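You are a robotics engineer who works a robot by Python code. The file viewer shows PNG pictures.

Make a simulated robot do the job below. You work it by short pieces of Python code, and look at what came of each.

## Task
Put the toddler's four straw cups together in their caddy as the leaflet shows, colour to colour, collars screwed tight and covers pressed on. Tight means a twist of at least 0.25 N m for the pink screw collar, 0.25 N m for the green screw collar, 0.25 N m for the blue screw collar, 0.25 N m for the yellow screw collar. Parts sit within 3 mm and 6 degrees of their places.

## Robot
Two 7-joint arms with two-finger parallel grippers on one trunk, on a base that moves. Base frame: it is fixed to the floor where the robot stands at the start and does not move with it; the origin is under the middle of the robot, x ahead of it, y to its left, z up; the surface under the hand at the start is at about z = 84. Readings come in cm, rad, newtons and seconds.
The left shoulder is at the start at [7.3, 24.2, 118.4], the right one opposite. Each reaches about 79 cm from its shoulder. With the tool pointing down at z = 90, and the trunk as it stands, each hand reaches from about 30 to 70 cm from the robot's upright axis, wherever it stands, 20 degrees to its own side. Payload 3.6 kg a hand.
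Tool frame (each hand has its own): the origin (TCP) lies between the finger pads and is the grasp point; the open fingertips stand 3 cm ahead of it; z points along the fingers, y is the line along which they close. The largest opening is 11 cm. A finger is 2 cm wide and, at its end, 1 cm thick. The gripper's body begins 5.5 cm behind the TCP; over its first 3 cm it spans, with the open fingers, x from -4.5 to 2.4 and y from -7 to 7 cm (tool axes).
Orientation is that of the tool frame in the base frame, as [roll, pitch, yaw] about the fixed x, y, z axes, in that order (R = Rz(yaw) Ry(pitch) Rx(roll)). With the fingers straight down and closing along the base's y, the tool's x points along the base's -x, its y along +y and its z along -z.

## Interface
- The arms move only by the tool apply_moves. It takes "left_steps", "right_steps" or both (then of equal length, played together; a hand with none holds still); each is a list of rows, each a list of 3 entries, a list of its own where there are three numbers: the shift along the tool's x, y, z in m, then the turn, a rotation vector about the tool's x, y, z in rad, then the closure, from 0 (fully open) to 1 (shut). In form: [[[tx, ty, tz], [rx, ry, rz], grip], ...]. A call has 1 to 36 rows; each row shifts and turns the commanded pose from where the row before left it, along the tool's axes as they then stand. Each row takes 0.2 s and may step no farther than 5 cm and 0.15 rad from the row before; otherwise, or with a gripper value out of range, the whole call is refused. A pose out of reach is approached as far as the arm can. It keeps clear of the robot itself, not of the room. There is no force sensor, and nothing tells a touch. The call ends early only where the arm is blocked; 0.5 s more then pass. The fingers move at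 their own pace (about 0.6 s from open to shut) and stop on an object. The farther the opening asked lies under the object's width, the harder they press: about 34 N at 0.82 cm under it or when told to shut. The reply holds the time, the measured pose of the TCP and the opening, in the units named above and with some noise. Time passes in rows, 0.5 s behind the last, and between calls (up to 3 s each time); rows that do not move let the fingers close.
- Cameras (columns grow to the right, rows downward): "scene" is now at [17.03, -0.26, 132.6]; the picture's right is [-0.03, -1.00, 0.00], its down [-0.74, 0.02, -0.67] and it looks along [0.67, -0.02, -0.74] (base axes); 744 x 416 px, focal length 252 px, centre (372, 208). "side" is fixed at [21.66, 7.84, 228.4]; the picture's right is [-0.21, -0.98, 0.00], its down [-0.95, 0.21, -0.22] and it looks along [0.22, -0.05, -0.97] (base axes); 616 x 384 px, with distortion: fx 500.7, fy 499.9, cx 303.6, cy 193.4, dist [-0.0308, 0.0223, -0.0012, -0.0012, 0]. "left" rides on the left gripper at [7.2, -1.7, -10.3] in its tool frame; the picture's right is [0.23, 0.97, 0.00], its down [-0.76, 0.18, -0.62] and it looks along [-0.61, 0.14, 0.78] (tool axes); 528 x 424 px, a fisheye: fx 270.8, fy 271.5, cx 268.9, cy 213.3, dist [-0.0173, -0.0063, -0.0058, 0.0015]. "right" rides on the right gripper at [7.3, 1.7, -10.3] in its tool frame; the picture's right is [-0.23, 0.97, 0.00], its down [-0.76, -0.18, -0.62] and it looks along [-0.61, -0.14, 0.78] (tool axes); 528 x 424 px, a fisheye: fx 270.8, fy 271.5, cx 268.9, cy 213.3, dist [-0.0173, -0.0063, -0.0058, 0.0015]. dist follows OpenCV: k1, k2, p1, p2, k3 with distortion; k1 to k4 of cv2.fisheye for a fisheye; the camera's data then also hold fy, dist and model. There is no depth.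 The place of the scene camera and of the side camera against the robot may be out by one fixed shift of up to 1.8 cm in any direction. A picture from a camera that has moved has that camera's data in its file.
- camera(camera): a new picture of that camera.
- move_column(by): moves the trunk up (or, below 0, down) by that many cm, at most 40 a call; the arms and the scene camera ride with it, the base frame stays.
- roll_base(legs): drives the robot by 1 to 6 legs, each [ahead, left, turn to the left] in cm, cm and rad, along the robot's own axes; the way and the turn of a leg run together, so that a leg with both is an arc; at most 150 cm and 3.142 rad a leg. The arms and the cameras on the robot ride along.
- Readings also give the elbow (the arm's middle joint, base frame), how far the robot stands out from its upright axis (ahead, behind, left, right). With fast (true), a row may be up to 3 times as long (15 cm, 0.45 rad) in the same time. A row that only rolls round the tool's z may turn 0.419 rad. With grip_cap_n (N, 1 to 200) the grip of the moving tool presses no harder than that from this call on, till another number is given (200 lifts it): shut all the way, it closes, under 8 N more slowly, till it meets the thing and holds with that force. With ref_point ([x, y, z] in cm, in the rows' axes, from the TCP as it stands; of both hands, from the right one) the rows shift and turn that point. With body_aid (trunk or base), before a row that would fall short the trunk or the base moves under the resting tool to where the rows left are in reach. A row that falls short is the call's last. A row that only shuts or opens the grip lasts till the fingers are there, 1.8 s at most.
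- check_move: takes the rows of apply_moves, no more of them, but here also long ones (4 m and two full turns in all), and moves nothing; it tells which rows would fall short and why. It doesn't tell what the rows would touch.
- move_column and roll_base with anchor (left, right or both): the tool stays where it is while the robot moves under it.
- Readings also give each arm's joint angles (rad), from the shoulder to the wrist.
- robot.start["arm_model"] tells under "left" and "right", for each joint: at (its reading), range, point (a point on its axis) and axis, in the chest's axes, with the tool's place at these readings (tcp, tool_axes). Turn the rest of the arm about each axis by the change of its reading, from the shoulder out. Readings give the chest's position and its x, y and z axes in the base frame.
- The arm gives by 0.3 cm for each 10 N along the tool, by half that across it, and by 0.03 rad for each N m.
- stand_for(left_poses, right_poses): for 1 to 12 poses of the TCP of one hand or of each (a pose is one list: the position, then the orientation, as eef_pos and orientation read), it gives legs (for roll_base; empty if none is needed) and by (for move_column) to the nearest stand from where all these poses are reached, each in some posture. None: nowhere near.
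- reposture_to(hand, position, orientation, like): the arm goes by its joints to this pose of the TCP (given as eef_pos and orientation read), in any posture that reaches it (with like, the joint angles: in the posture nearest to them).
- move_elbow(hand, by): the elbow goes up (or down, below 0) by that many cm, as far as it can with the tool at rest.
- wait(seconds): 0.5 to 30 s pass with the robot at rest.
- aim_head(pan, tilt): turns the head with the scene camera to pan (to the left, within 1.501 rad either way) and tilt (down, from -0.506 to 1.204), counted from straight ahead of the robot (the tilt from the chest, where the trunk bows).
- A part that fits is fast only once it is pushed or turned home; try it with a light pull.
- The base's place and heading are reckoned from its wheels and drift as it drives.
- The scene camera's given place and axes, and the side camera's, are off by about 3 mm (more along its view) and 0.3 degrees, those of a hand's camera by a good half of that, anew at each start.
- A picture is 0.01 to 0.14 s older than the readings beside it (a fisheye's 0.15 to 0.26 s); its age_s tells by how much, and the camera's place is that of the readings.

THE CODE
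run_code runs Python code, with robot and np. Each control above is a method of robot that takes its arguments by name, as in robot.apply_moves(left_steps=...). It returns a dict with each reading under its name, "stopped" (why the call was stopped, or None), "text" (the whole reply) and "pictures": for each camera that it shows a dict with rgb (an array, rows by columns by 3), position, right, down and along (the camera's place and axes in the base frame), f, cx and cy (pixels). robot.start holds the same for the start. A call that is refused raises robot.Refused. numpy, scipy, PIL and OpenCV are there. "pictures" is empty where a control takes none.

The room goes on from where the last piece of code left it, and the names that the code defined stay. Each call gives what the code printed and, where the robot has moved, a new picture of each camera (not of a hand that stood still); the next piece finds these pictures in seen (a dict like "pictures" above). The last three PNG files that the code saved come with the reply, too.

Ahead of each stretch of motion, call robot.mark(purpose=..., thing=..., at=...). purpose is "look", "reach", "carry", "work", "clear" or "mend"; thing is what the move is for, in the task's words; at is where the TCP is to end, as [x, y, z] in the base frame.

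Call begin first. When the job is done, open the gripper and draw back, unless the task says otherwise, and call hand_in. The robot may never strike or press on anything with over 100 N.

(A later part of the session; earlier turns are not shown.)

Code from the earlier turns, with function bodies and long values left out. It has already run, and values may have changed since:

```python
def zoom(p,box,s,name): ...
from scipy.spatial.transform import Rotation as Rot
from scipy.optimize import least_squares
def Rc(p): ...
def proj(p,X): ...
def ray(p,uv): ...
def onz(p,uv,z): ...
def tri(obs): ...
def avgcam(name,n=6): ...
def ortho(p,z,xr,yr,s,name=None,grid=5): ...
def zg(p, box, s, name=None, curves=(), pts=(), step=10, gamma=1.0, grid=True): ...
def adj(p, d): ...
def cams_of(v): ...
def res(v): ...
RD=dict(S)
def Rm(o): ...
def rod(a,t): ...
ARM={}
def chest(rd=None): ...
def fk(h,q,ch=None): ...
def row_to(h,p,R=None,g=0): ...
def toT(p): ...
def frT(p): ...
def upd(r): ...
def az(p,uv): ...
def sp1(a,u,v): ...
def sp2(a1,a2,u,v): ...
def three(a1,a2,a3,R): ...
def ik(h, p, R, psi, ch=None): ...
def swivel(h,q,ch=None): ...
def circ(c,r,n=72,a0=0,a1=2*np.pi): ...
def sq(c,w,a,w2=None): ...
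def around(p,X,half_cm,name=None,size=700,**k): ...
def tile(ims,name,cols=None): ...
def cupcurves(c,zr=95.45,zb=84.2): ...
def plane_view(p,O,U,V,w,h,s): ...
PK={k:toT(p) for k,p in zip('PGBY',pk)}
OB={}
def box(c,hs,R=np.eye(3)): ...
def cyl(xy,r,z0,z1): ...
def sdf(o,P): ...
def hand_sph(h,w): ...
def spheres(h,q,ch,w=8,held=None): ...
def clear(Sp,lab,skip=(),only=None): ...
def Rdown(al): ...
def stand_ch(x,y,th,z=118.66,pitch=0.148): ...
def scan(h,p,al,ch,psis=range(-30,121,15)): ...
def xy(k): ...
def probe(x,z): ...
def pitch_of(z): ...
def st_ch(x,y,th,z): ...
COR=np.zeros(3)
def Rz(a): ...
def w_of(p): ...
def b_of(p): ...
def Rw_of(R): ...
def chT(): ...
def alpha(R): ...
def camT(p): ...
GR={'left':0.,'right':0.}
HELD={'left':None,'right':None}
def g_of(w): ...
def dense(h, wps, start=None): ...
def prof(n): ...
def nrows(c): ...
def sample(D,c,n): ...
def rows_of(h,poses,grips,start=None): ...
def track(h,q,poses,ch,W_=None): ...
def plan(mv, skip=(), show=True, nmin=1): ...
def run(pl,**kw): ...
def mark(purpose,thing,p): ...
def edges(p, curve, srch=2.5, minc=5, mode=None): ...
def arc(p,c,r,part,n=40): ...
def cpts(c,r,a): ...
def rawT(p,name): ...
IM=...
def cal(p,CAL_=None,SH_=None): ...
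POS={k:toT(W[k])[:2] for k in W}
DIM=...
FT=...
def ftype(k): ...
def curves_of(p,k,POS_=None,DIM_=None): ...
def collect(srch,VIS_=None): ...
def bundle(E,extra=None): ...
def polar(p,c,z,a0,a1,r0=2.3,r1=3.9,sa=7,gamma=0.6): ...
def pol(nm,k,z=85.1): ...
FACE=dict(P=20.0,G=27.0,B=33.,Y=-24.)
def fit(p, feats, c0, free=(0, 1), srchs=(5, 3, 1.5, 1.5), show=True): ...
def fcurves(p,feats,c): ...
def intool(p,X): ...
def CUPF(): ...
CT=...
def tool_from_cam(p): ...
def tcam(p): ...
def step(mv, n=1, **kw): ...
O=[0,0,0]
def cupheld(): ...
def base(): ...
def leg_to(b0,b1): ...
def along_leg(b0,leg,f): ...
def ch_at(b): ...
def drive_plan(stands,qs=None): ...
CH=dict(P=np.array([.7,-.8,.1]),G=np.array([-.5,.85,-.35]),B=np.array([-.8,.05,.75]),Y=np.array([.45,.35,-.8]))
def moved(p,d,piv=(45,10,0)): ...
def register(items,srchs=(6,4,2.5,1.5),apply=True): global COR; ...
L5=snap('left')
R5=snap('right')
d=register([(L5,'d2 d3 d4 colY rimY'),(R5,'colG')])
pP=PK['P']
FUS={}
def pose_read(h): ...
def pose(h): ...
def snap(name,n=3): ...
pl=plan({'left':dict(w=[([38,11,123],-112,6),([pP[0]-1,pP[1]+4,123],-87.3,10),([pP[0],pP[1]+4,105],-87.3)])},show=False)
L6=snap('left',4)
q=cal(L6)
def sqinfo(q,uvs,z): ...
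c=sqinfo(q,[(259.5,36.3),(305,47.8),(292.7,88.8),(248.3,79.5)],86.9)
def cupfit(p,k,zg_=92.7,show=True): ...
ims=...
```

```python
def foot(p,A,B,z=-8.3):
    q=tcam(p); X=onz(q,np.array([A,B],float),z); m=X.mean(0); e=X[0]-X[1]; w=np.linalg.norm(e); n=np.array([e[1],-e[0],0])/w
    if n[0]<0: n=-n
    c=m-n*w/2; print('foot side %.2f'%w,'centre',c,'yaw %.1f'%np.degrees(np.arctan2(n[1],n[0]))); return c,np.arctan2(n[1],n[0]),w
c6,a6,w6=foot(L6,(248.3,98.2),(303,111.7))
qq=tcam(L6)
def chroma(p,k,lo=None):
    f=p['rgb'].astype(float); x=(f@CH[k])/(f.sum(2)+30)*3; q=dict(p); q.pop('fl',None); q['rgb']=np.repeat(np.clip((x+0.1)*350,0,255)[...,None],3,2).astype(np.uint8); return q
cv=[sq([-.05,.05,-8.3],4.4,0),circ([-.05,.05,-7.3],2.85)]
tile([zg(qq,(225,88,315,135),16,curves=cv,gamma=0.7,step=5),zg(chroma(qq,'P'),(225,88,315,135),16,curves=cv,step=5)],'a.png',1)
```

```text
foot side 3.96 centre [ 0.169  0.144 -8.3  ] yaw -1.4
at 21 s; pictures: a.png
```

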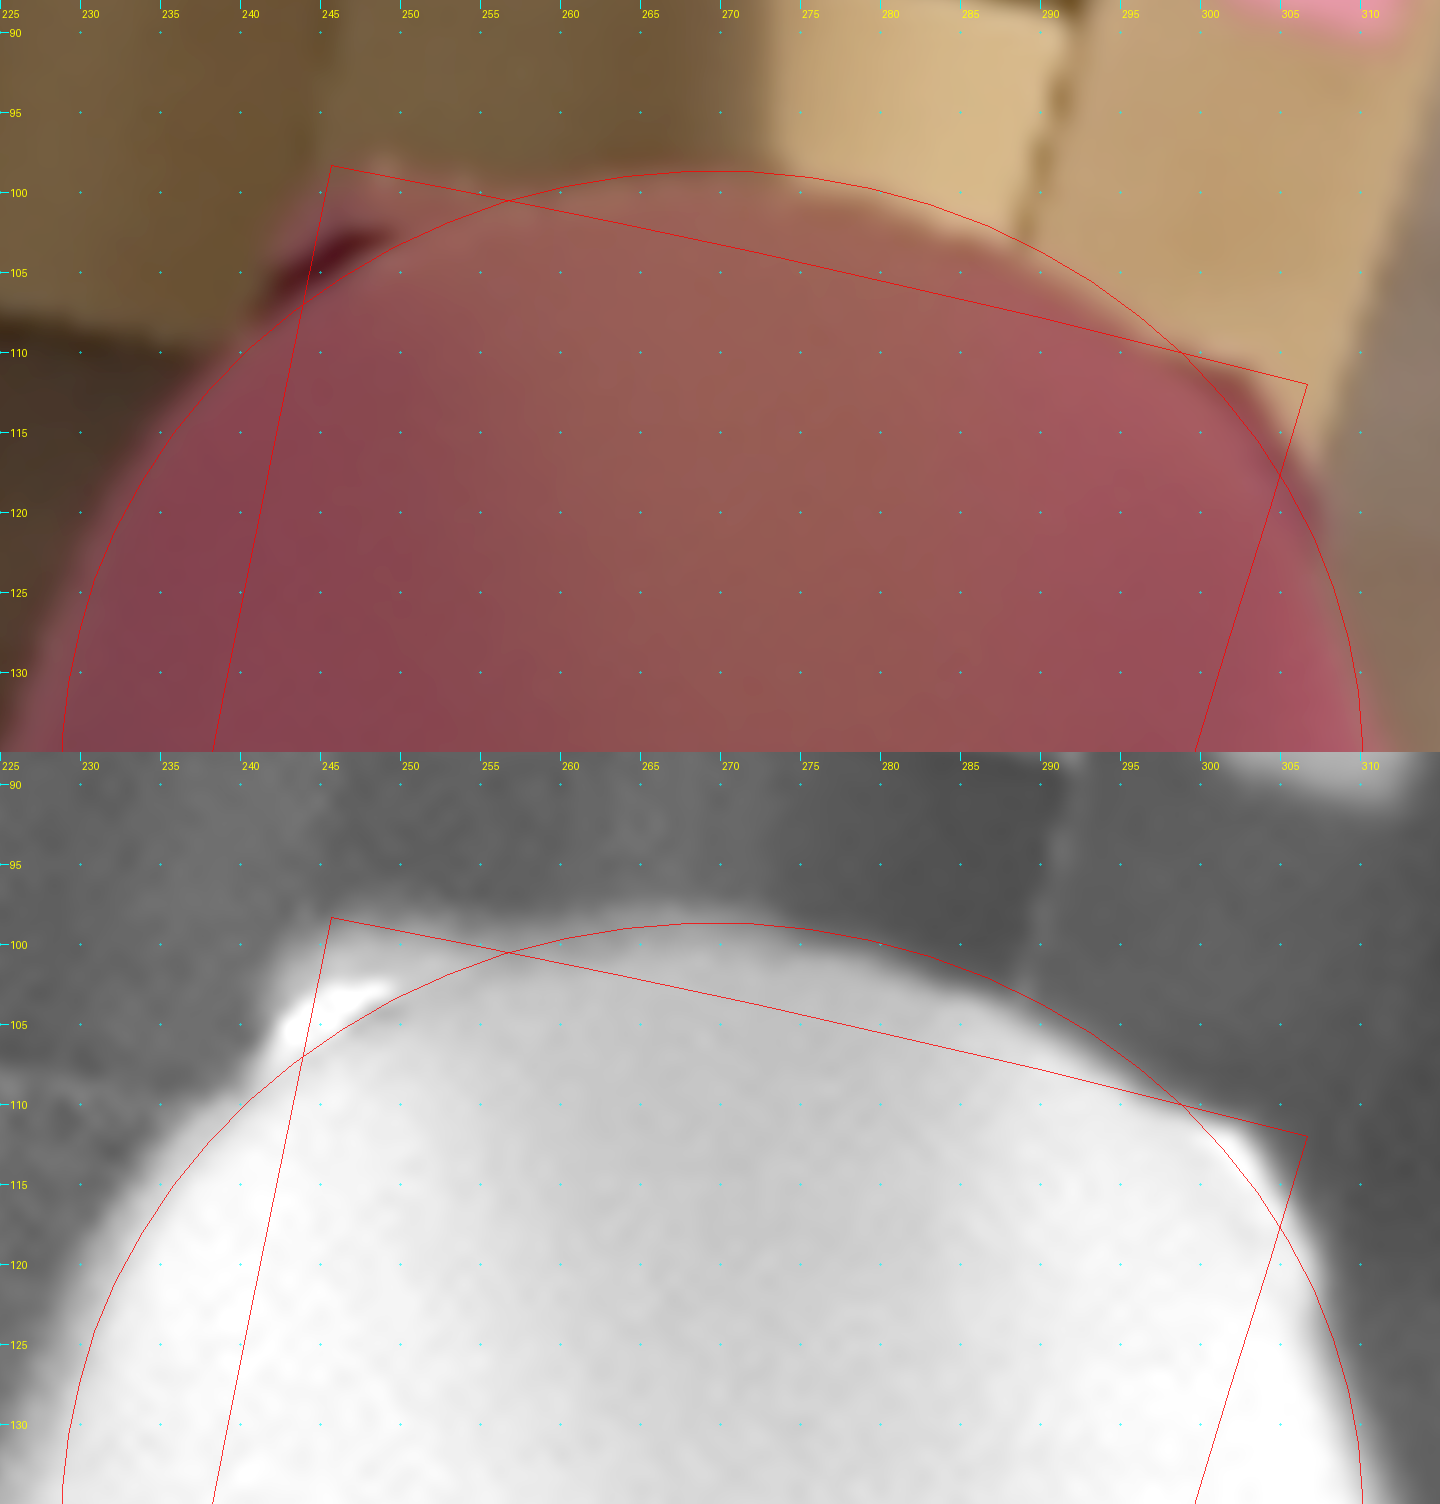

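```python
PK['P']=c.copy(); CY=1.8
def over(target,off,al,z): 
    d=Rz(np.radians(al))@[off[0],off[1],0]; return [target[0]-d[0],target[1]-d[1],z]
tp=over(PK['P'],(-.05,.11),-87.2,95.8)
pl=plan({'left':dict(w=[([tp[0],tp[1],99],-87.2,2.5,.6),(tp,-87.2,0,.35)])})
mark('carry','pink cup',tp)
r=run(pl)
L7=snap('left',4); q=cal(L7)
zg(q,(200,50,360,160),9,'a.png',curves=[sq(PK['P'],4.75,np.radians(CY))],gamma=0.6,step=5)
```

```text
left (7.51, 'wallB', 'fore') row 5 of 8
  left (5.32, 'wallB', 'hand') row 5 of 8
  left (5.9, 'caddy', 'finger') row 8 of 8
  left (0.5, 'caddy', 'held') row 8 of 8
  left q end [ 1.486  1.295 -1.896  1.403 -1.894  1.3   -1.092] swivel [80, 78, 76, 74, 72, 71, 70, 69, 69] miss 0.00
  arm to arm 34.8
  check: every row is in reach
left at [67.8   32.385 95.772] al -86.9 err [ 0.01  -0.004 -0.028] [-0.08  0.01  0.28] w 5.73 q [1.463, 1.299, -1.868, 1.405, -1.904, 1.306, -1.087] sw 70
at 22 s; pictures: scene, left, side, a.png
```

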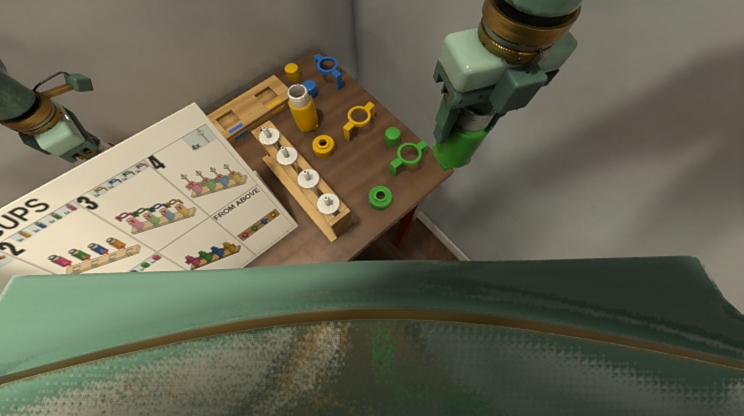

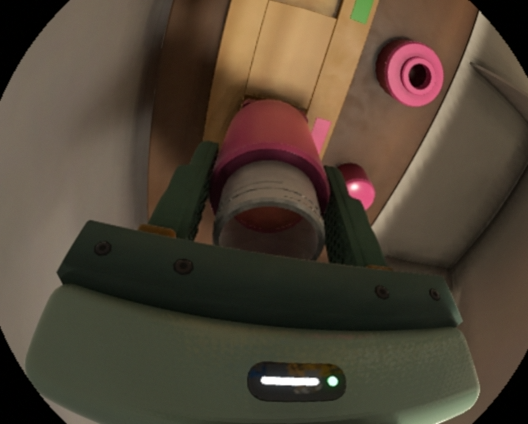

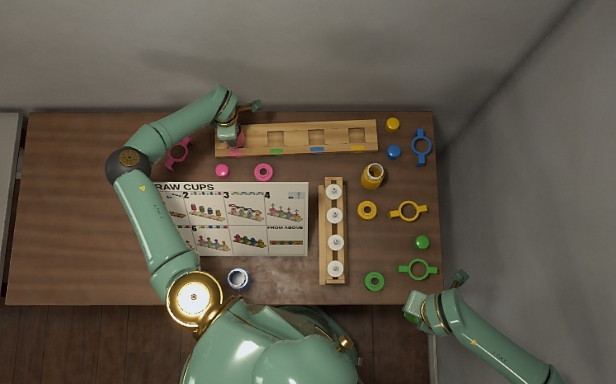

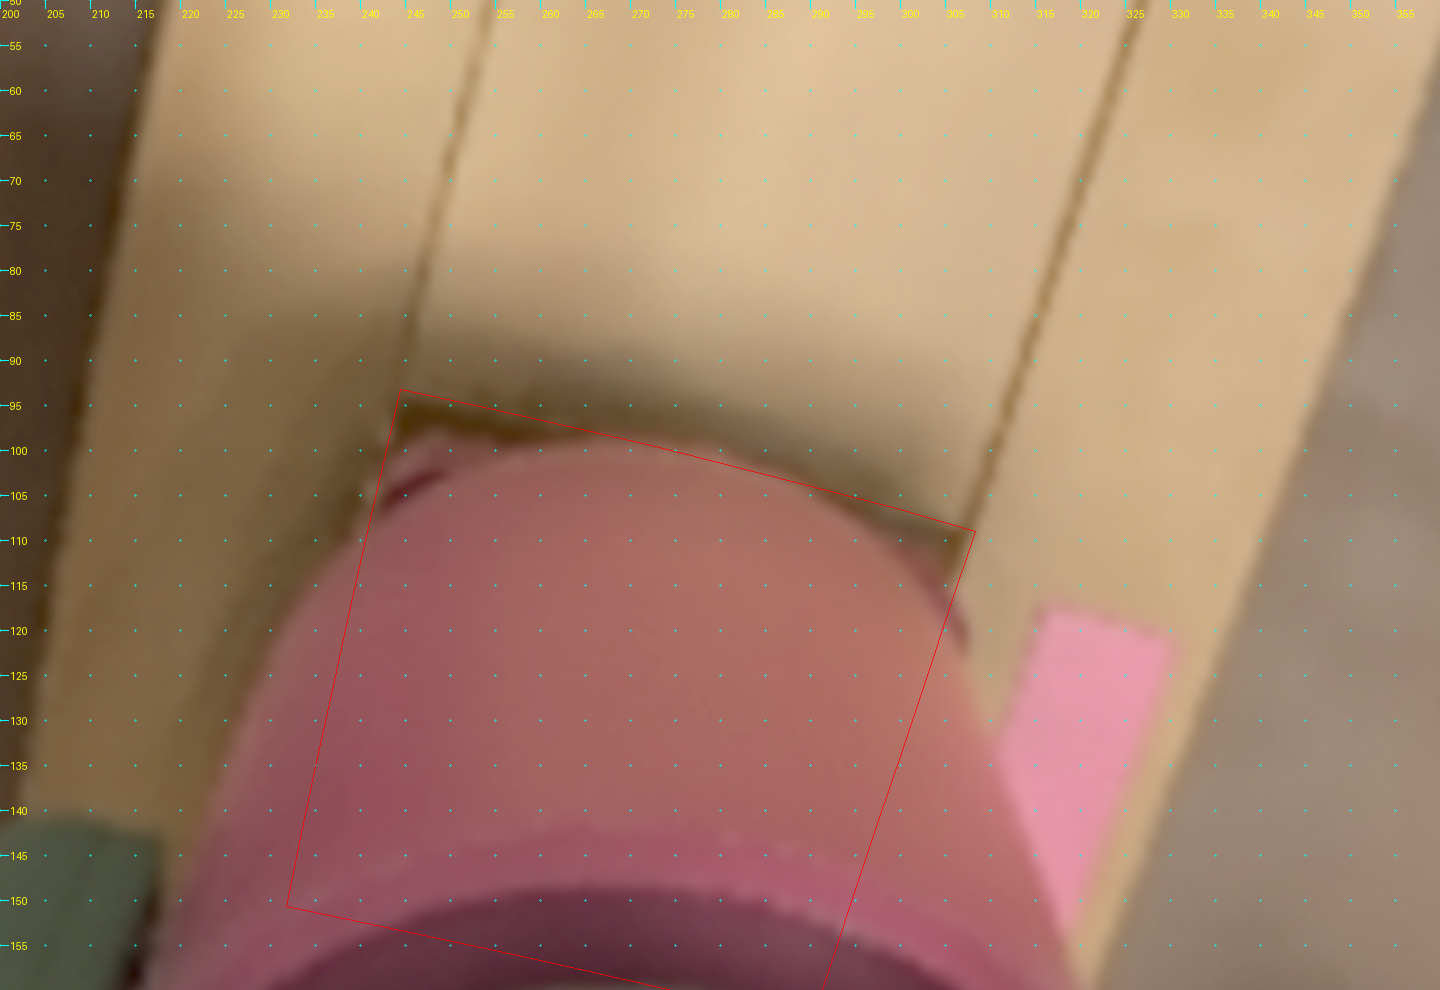

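```python
mark('carry','pink cup',[tp[0],tp[1],94.2])
r=step({'left':[([0,0,d],O,None) for d in(.4,.5,.4,.3)]})
L8=snap('left',4); q=cal(L8)
zg(q,(200,50,360,160),7,'a.png',curves=[sq(PK['P'],4.75,np.radians(CY))],gamma=0.6,step=5)
```

```text
left at [67.752 32.401 94.47 ] al -87.0 moved [-0.047  0.016 -1.301] tilt [-0.08 -0.19] w 5.73 q [1.428, 1.281, -1.866, 1.382, -1.887, 1.262, -1.079]
at 24 s; pictures: scene, left, side, a.png
```

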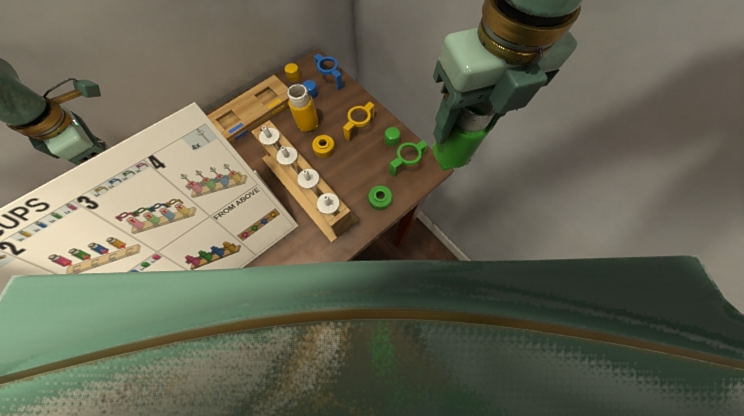

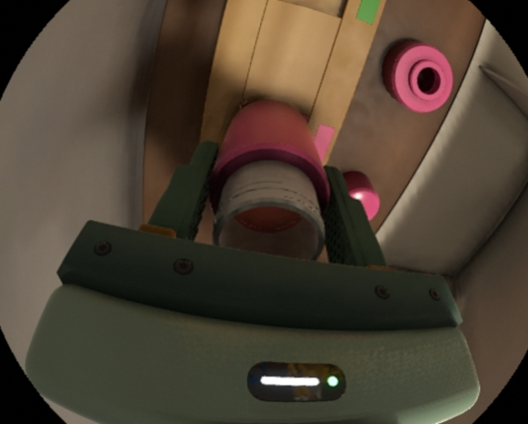

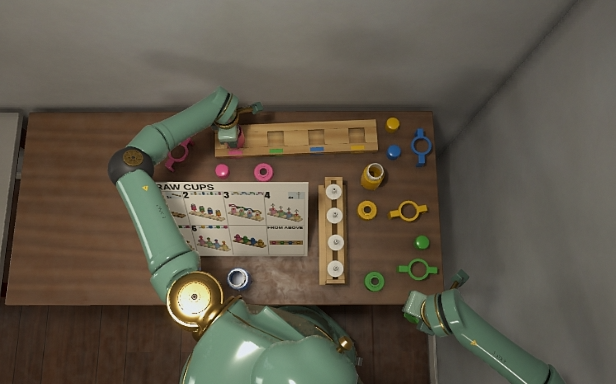

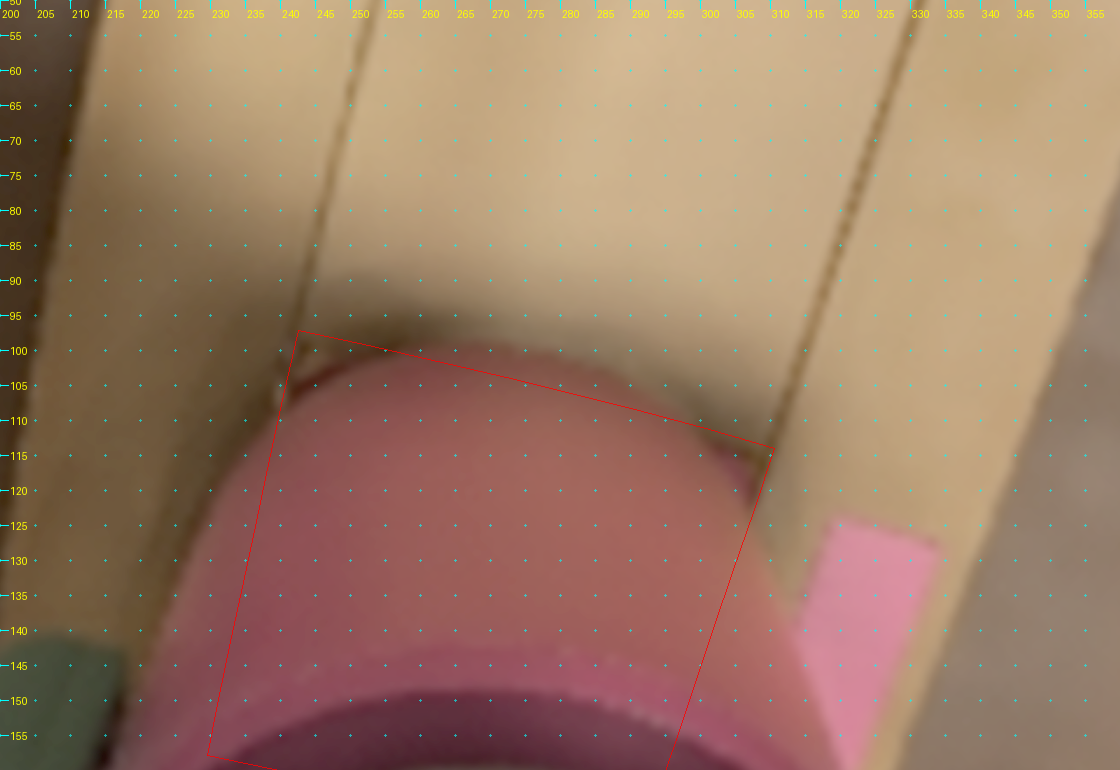

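```python
def r2w(p,b=None):
    b=base() if b is None else b; return Rz(b[2])@np.array(p,float)+[b[0],b[1],0]
HELD['left']=None
OB['cupP']=cyl(PK['P'],2.9,86,97.55)
p0=pose('left')[0]; pk_=r2w([33,16,117])
mark('clear','pink cup',pk_)
r=step({'left':[(O,O,8.2)]})
L9=snap('left',3)
pl=plan({'left':dict(w=[([p0[0],p0[1],103],None,2,.8),([p0[0]-3,p0[1]-1,117],None,9),(pk_,-100)])})
```

```text
left at [67.786 32.339 94.126] al -87.1 moved [ 0.033 -0.062 -0.345] tilt [0.2  0.21] w 8.23 q [1.422, 1.272, -1.868, 1.372, -1.881, 1.264, -1.084]
  left (6.37, 'cupP', 'wrist') row 1 of 16
  left (2.91, 'cupP', 'hand') row 1 of 16
  left (1.1, 'cupP', 'finger') row 2 of 16
  left q end [ 1.803  0.818 -1.538  2.286 -2.027  1.971 -0.229] swivel [69, 74, 83, 92, 92, 90, 89, 88, 88] miss 0.00
  arm to arm 16.1
  check: every row is in reach
at 25 s; pictures: scene, left, side
```

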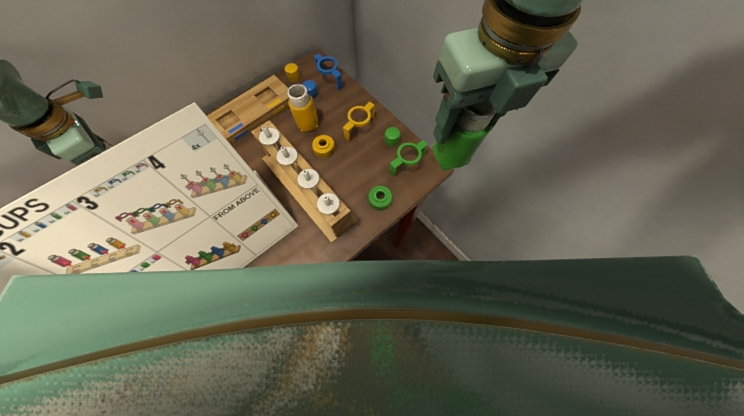

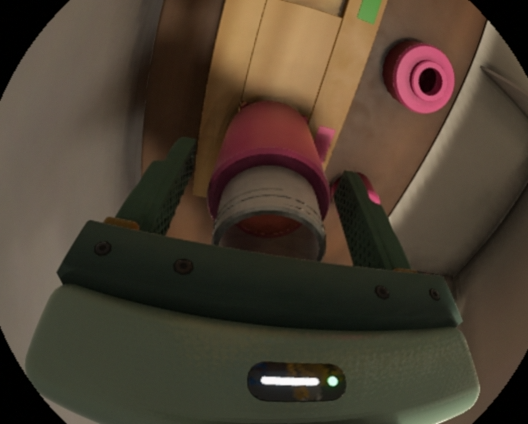

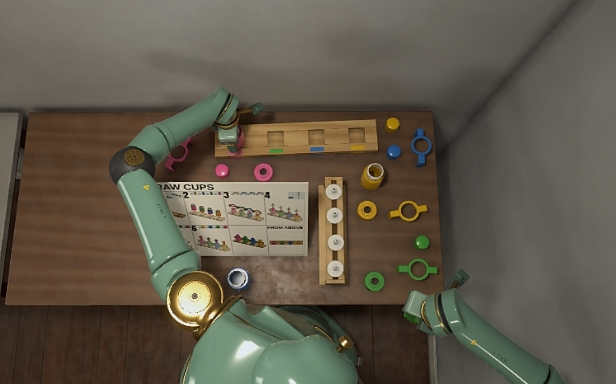

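```python
def groups(SPs,skip,h):
    txt=[]
    for only in[('upper','fore','wrist'),('hand','cam'),('finger',),('held',)]:
        if only==('held',) and HELD[h] is None: continue
        best={}
        for i,(Sp,lab) in enumerate(SPs):
            m=np.array([l in only for l in lab])
            for k,o in OB.items():
                if k in skip: continue
                d=(sdf(o,Sp[m,:3])-Sp[m,3]).min()
                if d<best.get(k,(99,))[0]: best[k]=(d,i+1)
        b=sorted(best.items(),key=lambda x:x[1][0])[:3]
        txt.append(only[0]+': '+', '.join('%s %.1f@%d'%(k,d,i) for k,(d,i) in b if d<6))
    return ' | '.join(txt)
def plan(mv,skip=(),show=True,nmin=1):
    DD={h:dense(h,m['w']) for h,m in mv.items()}; n=max([nrows(c) for D,c in DD.values()]+[nmin]); out={}; ch=chT(); SP={}
    for h,m in mv.items():
        ps=sample(*DD[h],n); g=[GR[h] if m.get('g') is None or i<m.get('at',0)*n else g_of(m['g']) for i in range(n)]
        qs=track(h,RD[h+'_joint angles'],ps,ch); out[h]=dict(poses=ps,rows=rows_of(h,ps,g),g=g[-1],qs=qs)
        if show:
            ws=[RD[h+'_gripper_width'] if gg==GR[h] else 11*(1-gg) for gg in g]
            qq=[x for a,b in zip([np.array(RD[h+'_joint angles'])]+qs[:-1],qs) for x in((a+b)/2,b)]
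            SP[h]=[spheres(h,q,ch,ws[i//2],HELD[h]) for i,q in enumerate(qq)]
            print(' ',h,n,'rows (halves):',groups(SP[h],skip,h))
            Q=np.array(qs); rg=ARM[h]['rg']; mg=np.minimum(Q-rg[:,0],rg[:,1]-Q).min(0)
            print('   q end',qs[-1].round(2),'margin j%d %.2f'%(mg.argmin()+1,mg.min()),'sw',[int(np.degrees(swivel(h,q,ch))) for q in qs[::max(1,n//5)]+qs[-1:]],'miss %.2f'%max(np.linalg.norm(fk(h,q,ch)[0]-p[0]) for q,p in zip(qs,ps)))
    ok=True
    if show:
        for h in ARM:
            if h not in SP: SP[h]=[spheres(h,RD[h+'_joint angles'],ch,RD[h+'_gripper_width'],HELD[h])]*(2*n)
        print('  arm to arm %.1f'%min((np.linalg.norm(a[0][:,None,:3]-b[0][None,:,:3],axis=2)-a[0][:,3:]-b[0][:,3]).min() for a,b in zip(SP['left'],SP['right'])),
          '| check:',robot.check_move(**{h+'_steps':o['rows'][:36] for h,o in out.items()})['text'])
    return out
pl=plan({'left':dict(w=[([p0[0],p0[1],103],None,2,.8),([p0[0]-3,p0[1]-1,118],None,9),(pk_,-100)])})
legs=drive_plan([(2,15,40)],qs={'left':pl['left']['qs'][-1]})
```

```text
left 16 rows (halves): upper: cupP 5.9@1 | hand: cupP 2.5@1, wallB 5.3@3 | finger: cupP 1.1@1, leaflet 3.8@25, caddy 4.7@1
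   q end [ 1.8   0.82 -1.53  2.29 -2.03  1.97 -0.23] margin j4 0.23 sw [69, 78, 92, 92, 89, 88, 88] miss 0.00
  arm to arm 16.1 | check: every row is in reach
left (6.36, 'leaflet', 'finger') at [ 2.114 17.051] -28 | end (23.67, 'cupB', 'finger') [ 16.985  48.468 117.   ] -21
right (4.16, 'wallR', 'upper') at [ 2.231 17.19 ] -33 | end (7.11, 'leaflet', 'held') [ 35.586  24.854 114.698] 55
most forward 2.4 [[-0.41  -2.509  1.381]]
at 25 s; pictures: scene, side
```

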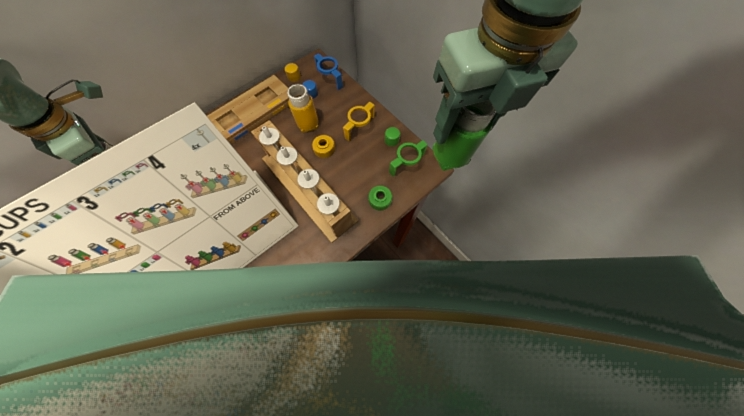

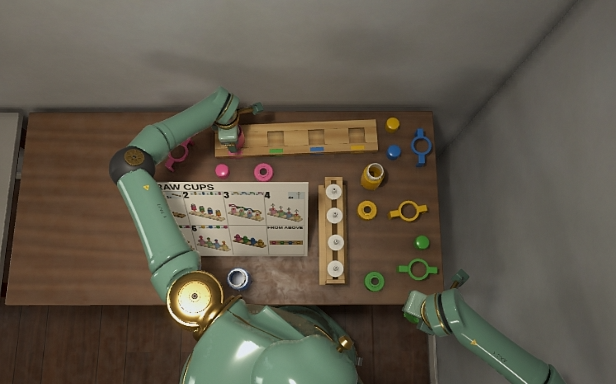

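```python
r=run(pl)
legs=drive_plan([(base()[0],base()[1],40)])
mark('carry','green cup',[36,27,114.7])
r=upd(robot.roll_base(legs=legs)); print(r['stopped'],base(),np.degrees(base()[2]))
R6=snap('right'); L10=snap('left')
```

```text
left at [ 38.023   8.86  116.97 ] al -99.7 err [-0.034 -0.06  -0.03 ] [ 0.21 -0.05  0.31] w 8.23 q [1.812, 0.815, -1.543, 2.285, -2.021, 1.97, -0.22] sw 88
left (6.3, 'leaflet', 'finger') at [ 2.361 17.317] -28 | end (24.66, 'cupB', 'finger') [ 17.301  50.621 117.007] -20
right (4.3, 'wallR', 'upper') at [ 2.361 17.317] -33 | end (6.87, 'leaflet', 'held') [ 35.907  27.059 114.781] 55
most forward 2.4 [[0.    0.    1.381]]
None [ 1.751 17.295  0.702] 40.237061106016064
at 32 s; pictures: scene, right, left, side
```

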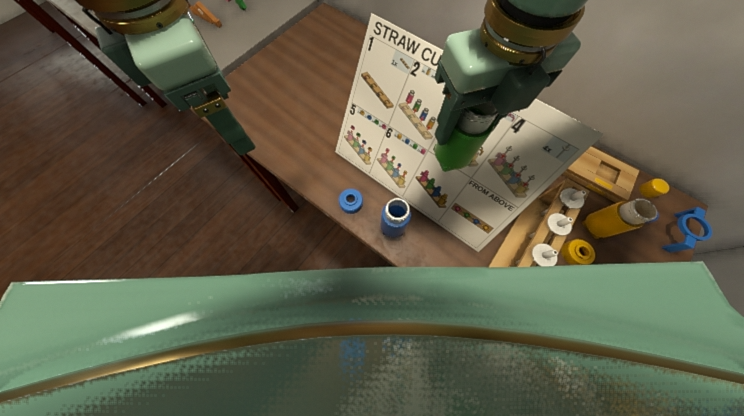

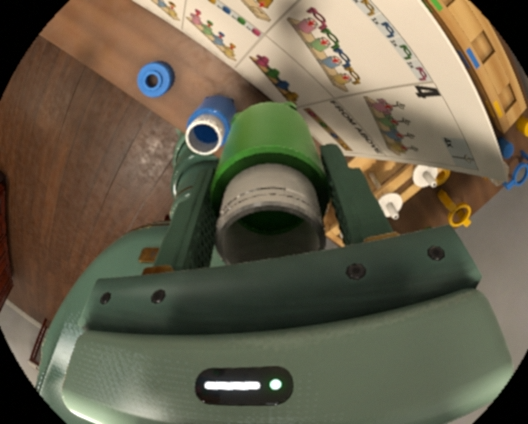

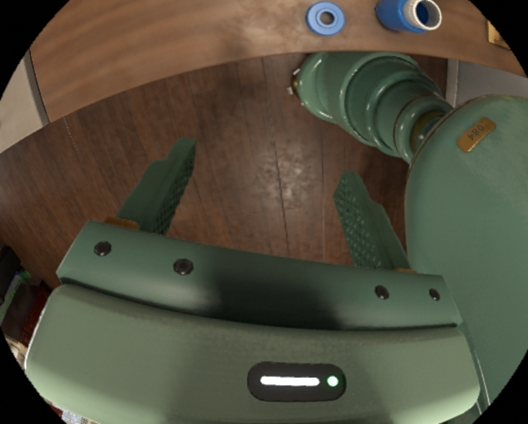

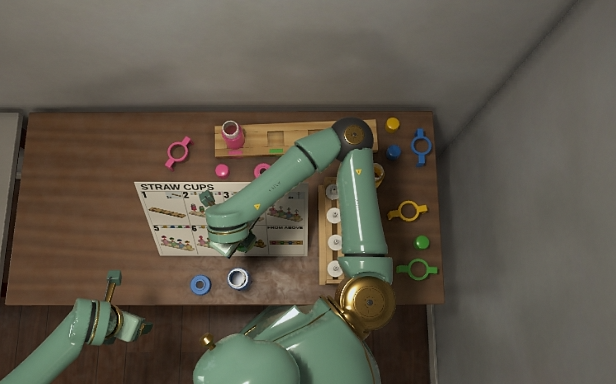

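```python
d=register([(R6,'colB rimB hY d3'),(L10,'colB rimB')],srchs=(8,5,3,2,1.5))
ims=[]
for p,k in[(R6,'colB'),(R6,'rimB'),(R6,'hY'),(L10,'rimB')]:
    q=moved(cal(p),d); cs=curves_of(q,k); ims.append(around(q,cs[0].mean(0)*[0,0,1]+np.r_[POS[k],0],4.5,size=350,curves=cs,gamma=0.7,grid=False))
tile(ims,'b.png',4)
def footview(p,k,c,a,name=None,s=14):
    qq=tcam(p); cv=[sq([c[0],c[1],-8.3],4.4,np.radians(a)),circ([c[0],c[1],-7.3],2.85)]
    b=(222,90,318,135); tile([zg(qq,b,s,curves=cv,gamma=0.7,step=5),zg(chroma(qq,k),b,s,curves=cv,step=5)],name or 'a.png',1)
footview(R5,'G',(-0.05,-0.05),0)
pG=PK['P']+12.0*np.array([np.sin(np.radians(2.2)),-np.cos(np.radians(2.2)),0])
pl=plan({'right':dict(w=[([38,25,123],62,6),([pG[0]-1,pG[1]-4,123],91.8,10),([pG[0],pG[1]-4,105],91.8)])})
```

```text
drift [-0.329 -0.733] deg -0.77 [('colB', 0.3), ('colB', 0.3), ('rimB', 0.3), ('rimB', 0.5), ('rimB', 0.2), ('hY', 0.3), ('hY', 0.3), ('d3', 0.4), ('colB', 0.7), ('colB', 0.9), ('rimB', 0.2), ('rimB', 0.3), ('rimB', 0.3)]
COR [-0.342 -0.16  -0.008]
  right 15 rows (halves): upper:  | hand: wallB 4.7@30 | finger:  | held: leaflet 4.0@12
   q end [ 1.67  0.99 -1.83  1.33 -1.98  1.62 -1.07] margin j4 0.23 sw [88, 87, 87, 84, 80, 78] miss 0.00
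  arm to arm 16.1 | check: every row is in reach
at 32 s; pictures: scene, side, b.png, a.png
```

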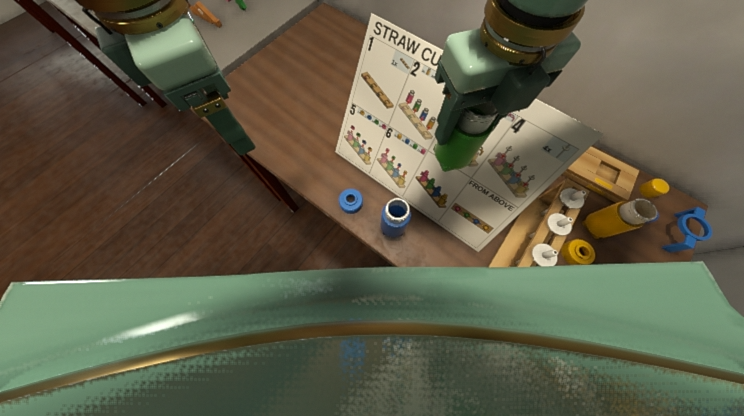

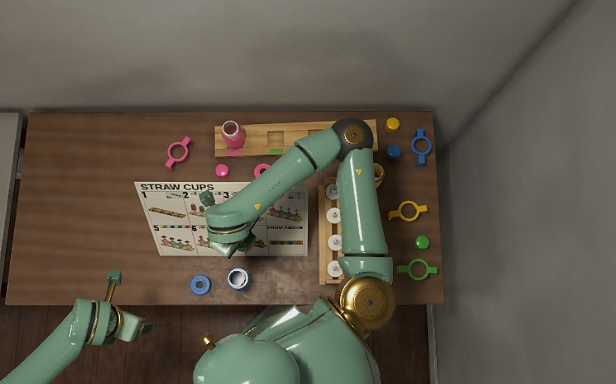

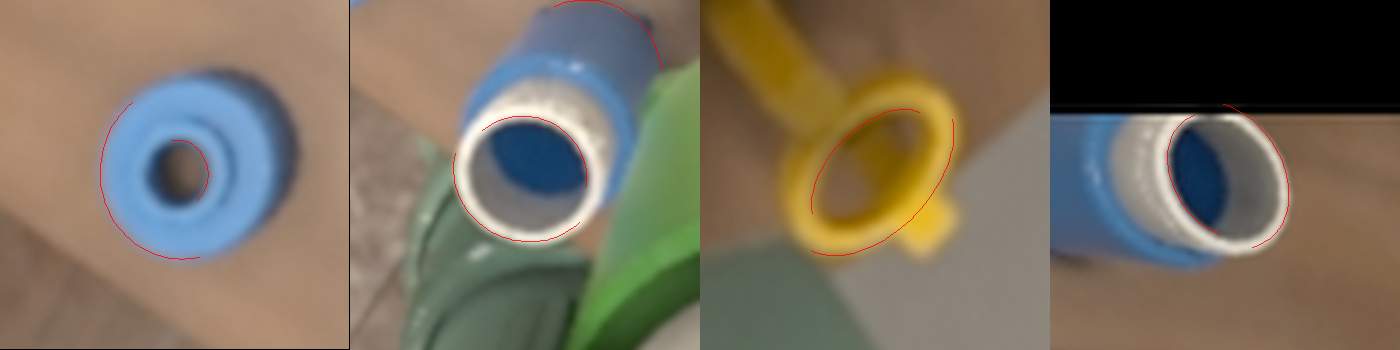

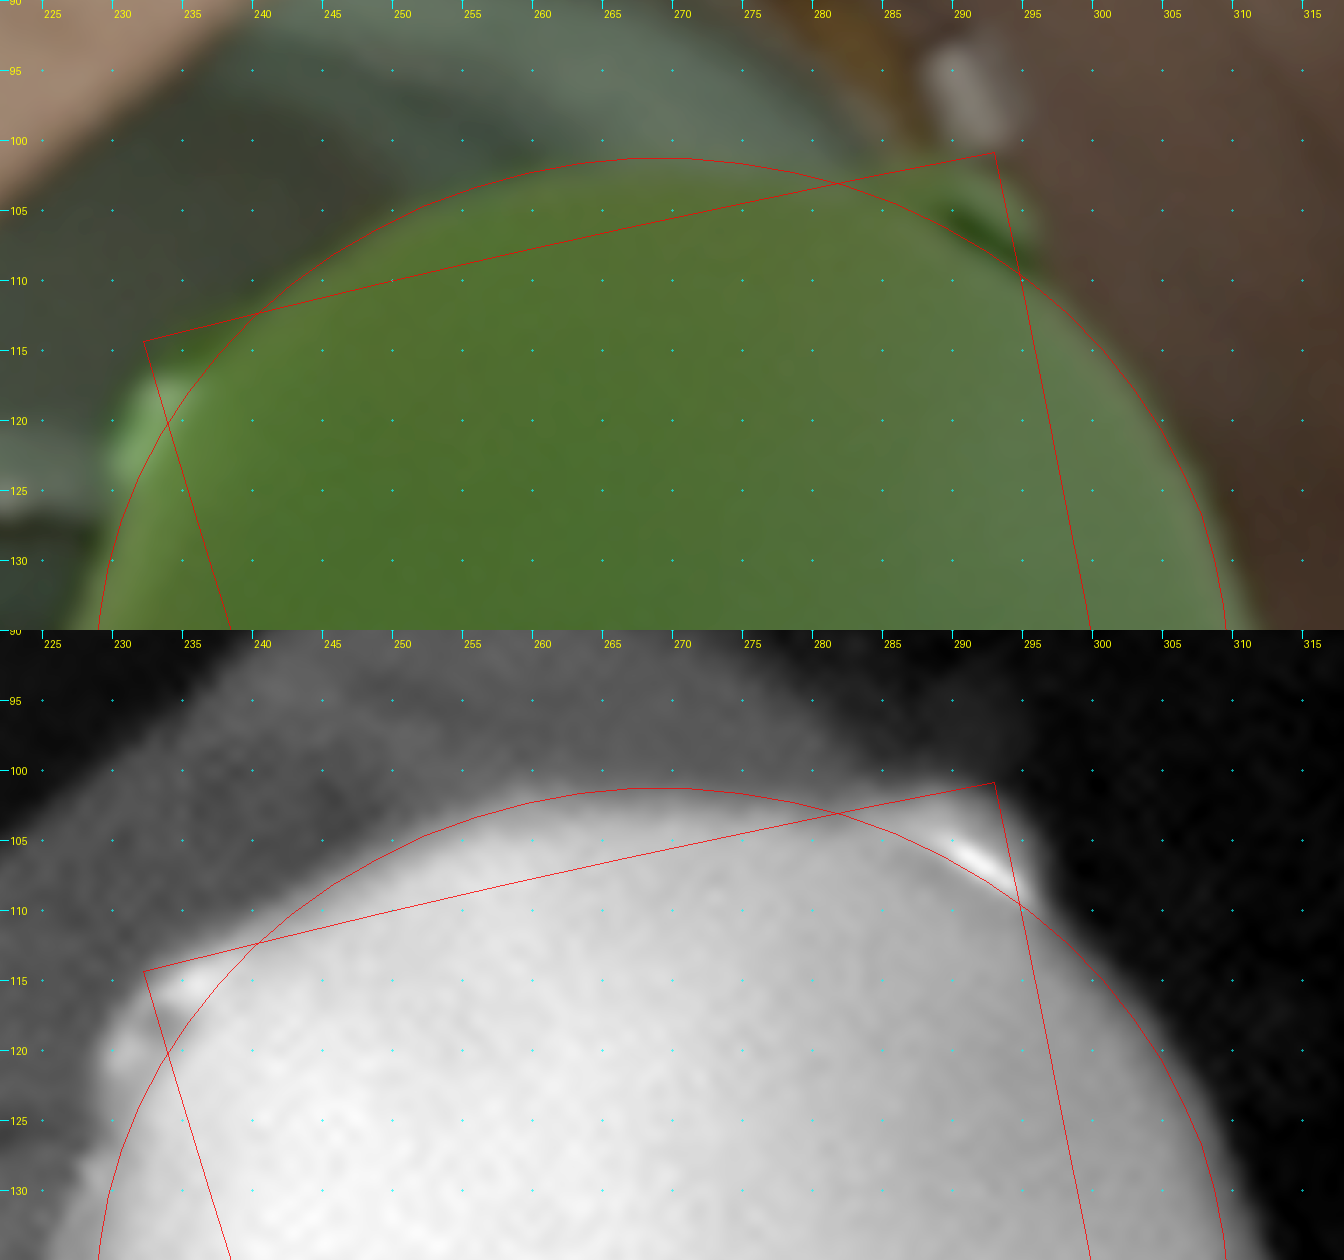

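```python
IM['R6']=moved(R6,d); IM['L10']=moved(L10,d); IM['L5']=L5
tile([pol('R6','rimB'),pol('L0','rimB'),pol('C0','rimB'),pol('R0','rimY'),pol('C0','rimY')],'a.png',1)
```

```text
at 32 s; pictures: a.png
```

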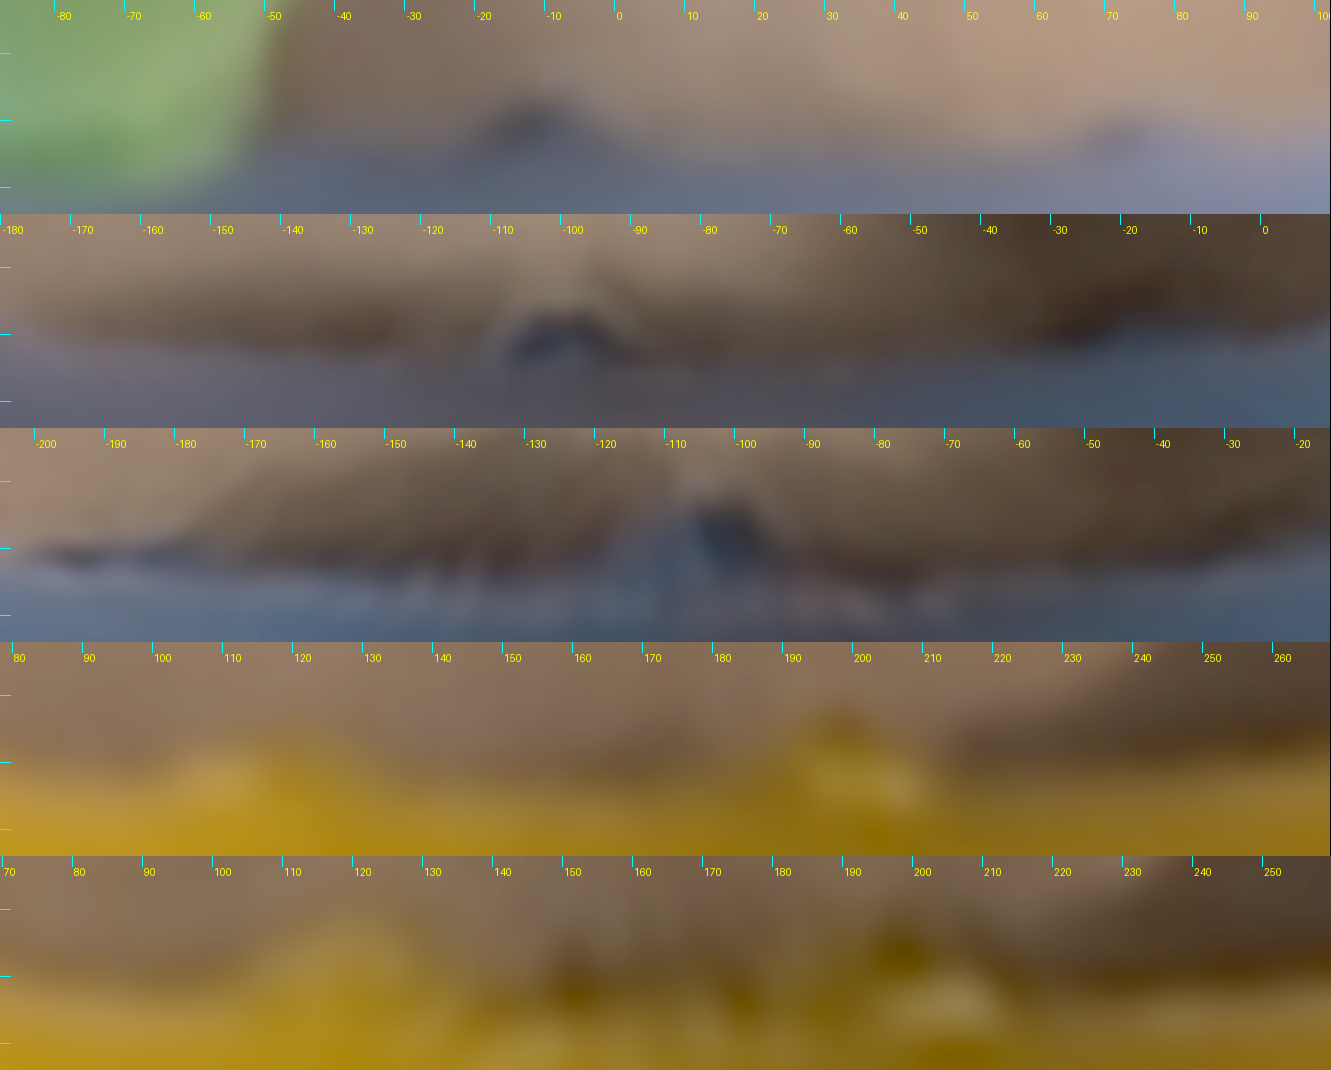

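```python
FACE.update(B=33.,Y=-22.)
cB=POS['rimB']
pl=plan({'right':dict(w=[([38,25,123],62,6),([pG[0]-1,pG[1]-4,123],91.8,10),([pG[0],pG[1]-4,105],91.8)]),
 'left':dict(w=[([20,44,111],-32,5),([cB[0],cB[1],102.5],-57)])})
```

```text
right 15 rows (halves): upper:  | hand: wallB 4.7@30 | finger:  | held: leaflet 4.0@12
   q end [ 1.67  0.99 -1.83  1.33 -1.98  1.62 -1.07] margin j4 0.23 sw [88, 87, 87, 84, 80, 78] miss 0.00
  left 15 rows (halves): upper:  | hand:  | finger: cupB 4.2@30
   q end [ 1.52  0.02 -1.76  1.93 -2.27  1.71 -0.27] margin j4 0.22 sw [88, 87, 87, 87, 88, 88] miss 0.00
  arm to arm 14.9 | check: every row is in reach
at 32 s; pictures: scene, side
```

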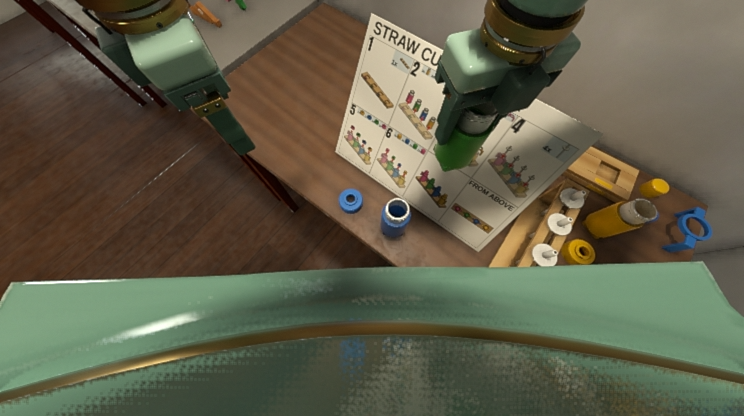

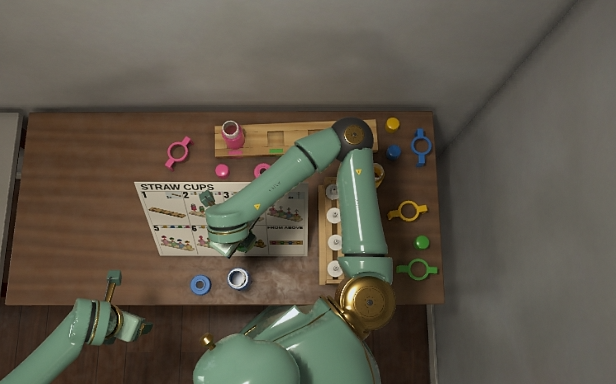

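```python
mark('carry','green cup',[pG[0],pG[1]-4,105])
r=run(pl)
R7=snap('right',4); L11=snap('left',4); q=cal(R7)
zg(q,(200,10,340,130),8,'a.png',curves=[sq(pG,4.75,np.radians(CY))],gamma=0.7,step=5)
def cupworld(p,k,c0,dz=0):
    q=cal(p); m=CH[k]
    F=[(DIM['rin_r'],DIM['rim_z']+dz,'near'),(DIM['rim_r'],DIM['rim_z']+dz,'far'),(DIM['body_r'],DIM['bot_z']+dz,(-22,22)),(1.83,92.88+dz,(130,230))]
    c=fit(q,F,c0[:2]); return c,around(q,c+[0,0,91+dz],5,size=500,curves=fcurves(q,F,c),gamma=0.6,grid=False)
cb,im=cupworld(L11,'B',cB); POS['rimB']=cb[:2]; IM['L11']=L11
tile([im,pol('L11','rimB')],'b.png',1)
```

```text
right at [ 68.326  16.45  105.146] al 91.8 err [-0.033 -0.003  0.146] [0.03 0.03 0.04] w 5.74 q [1.66, 0.993, -1.806, 1.335, -1.995, 1.632, -1.077] sw 80
left at [ 27.034  29.934 102.486] al -56.8 err [-0.064 -0.012 -0.014] [-0.03  0.16  0.24] w 8.23 q [1.534, 0.014, -1.773, 1.929, -2.257, 1.703, -0.253] sw 87
  fit [27.01  29.888  0.   ] [(40, 0.0, 0.1), (40, -0.0, 0.2), (40, 0.2, 0.2), (34, 0.9, 0.9)]
at 36 s; pictures: scene, right, left, side, a.png, b.png
```

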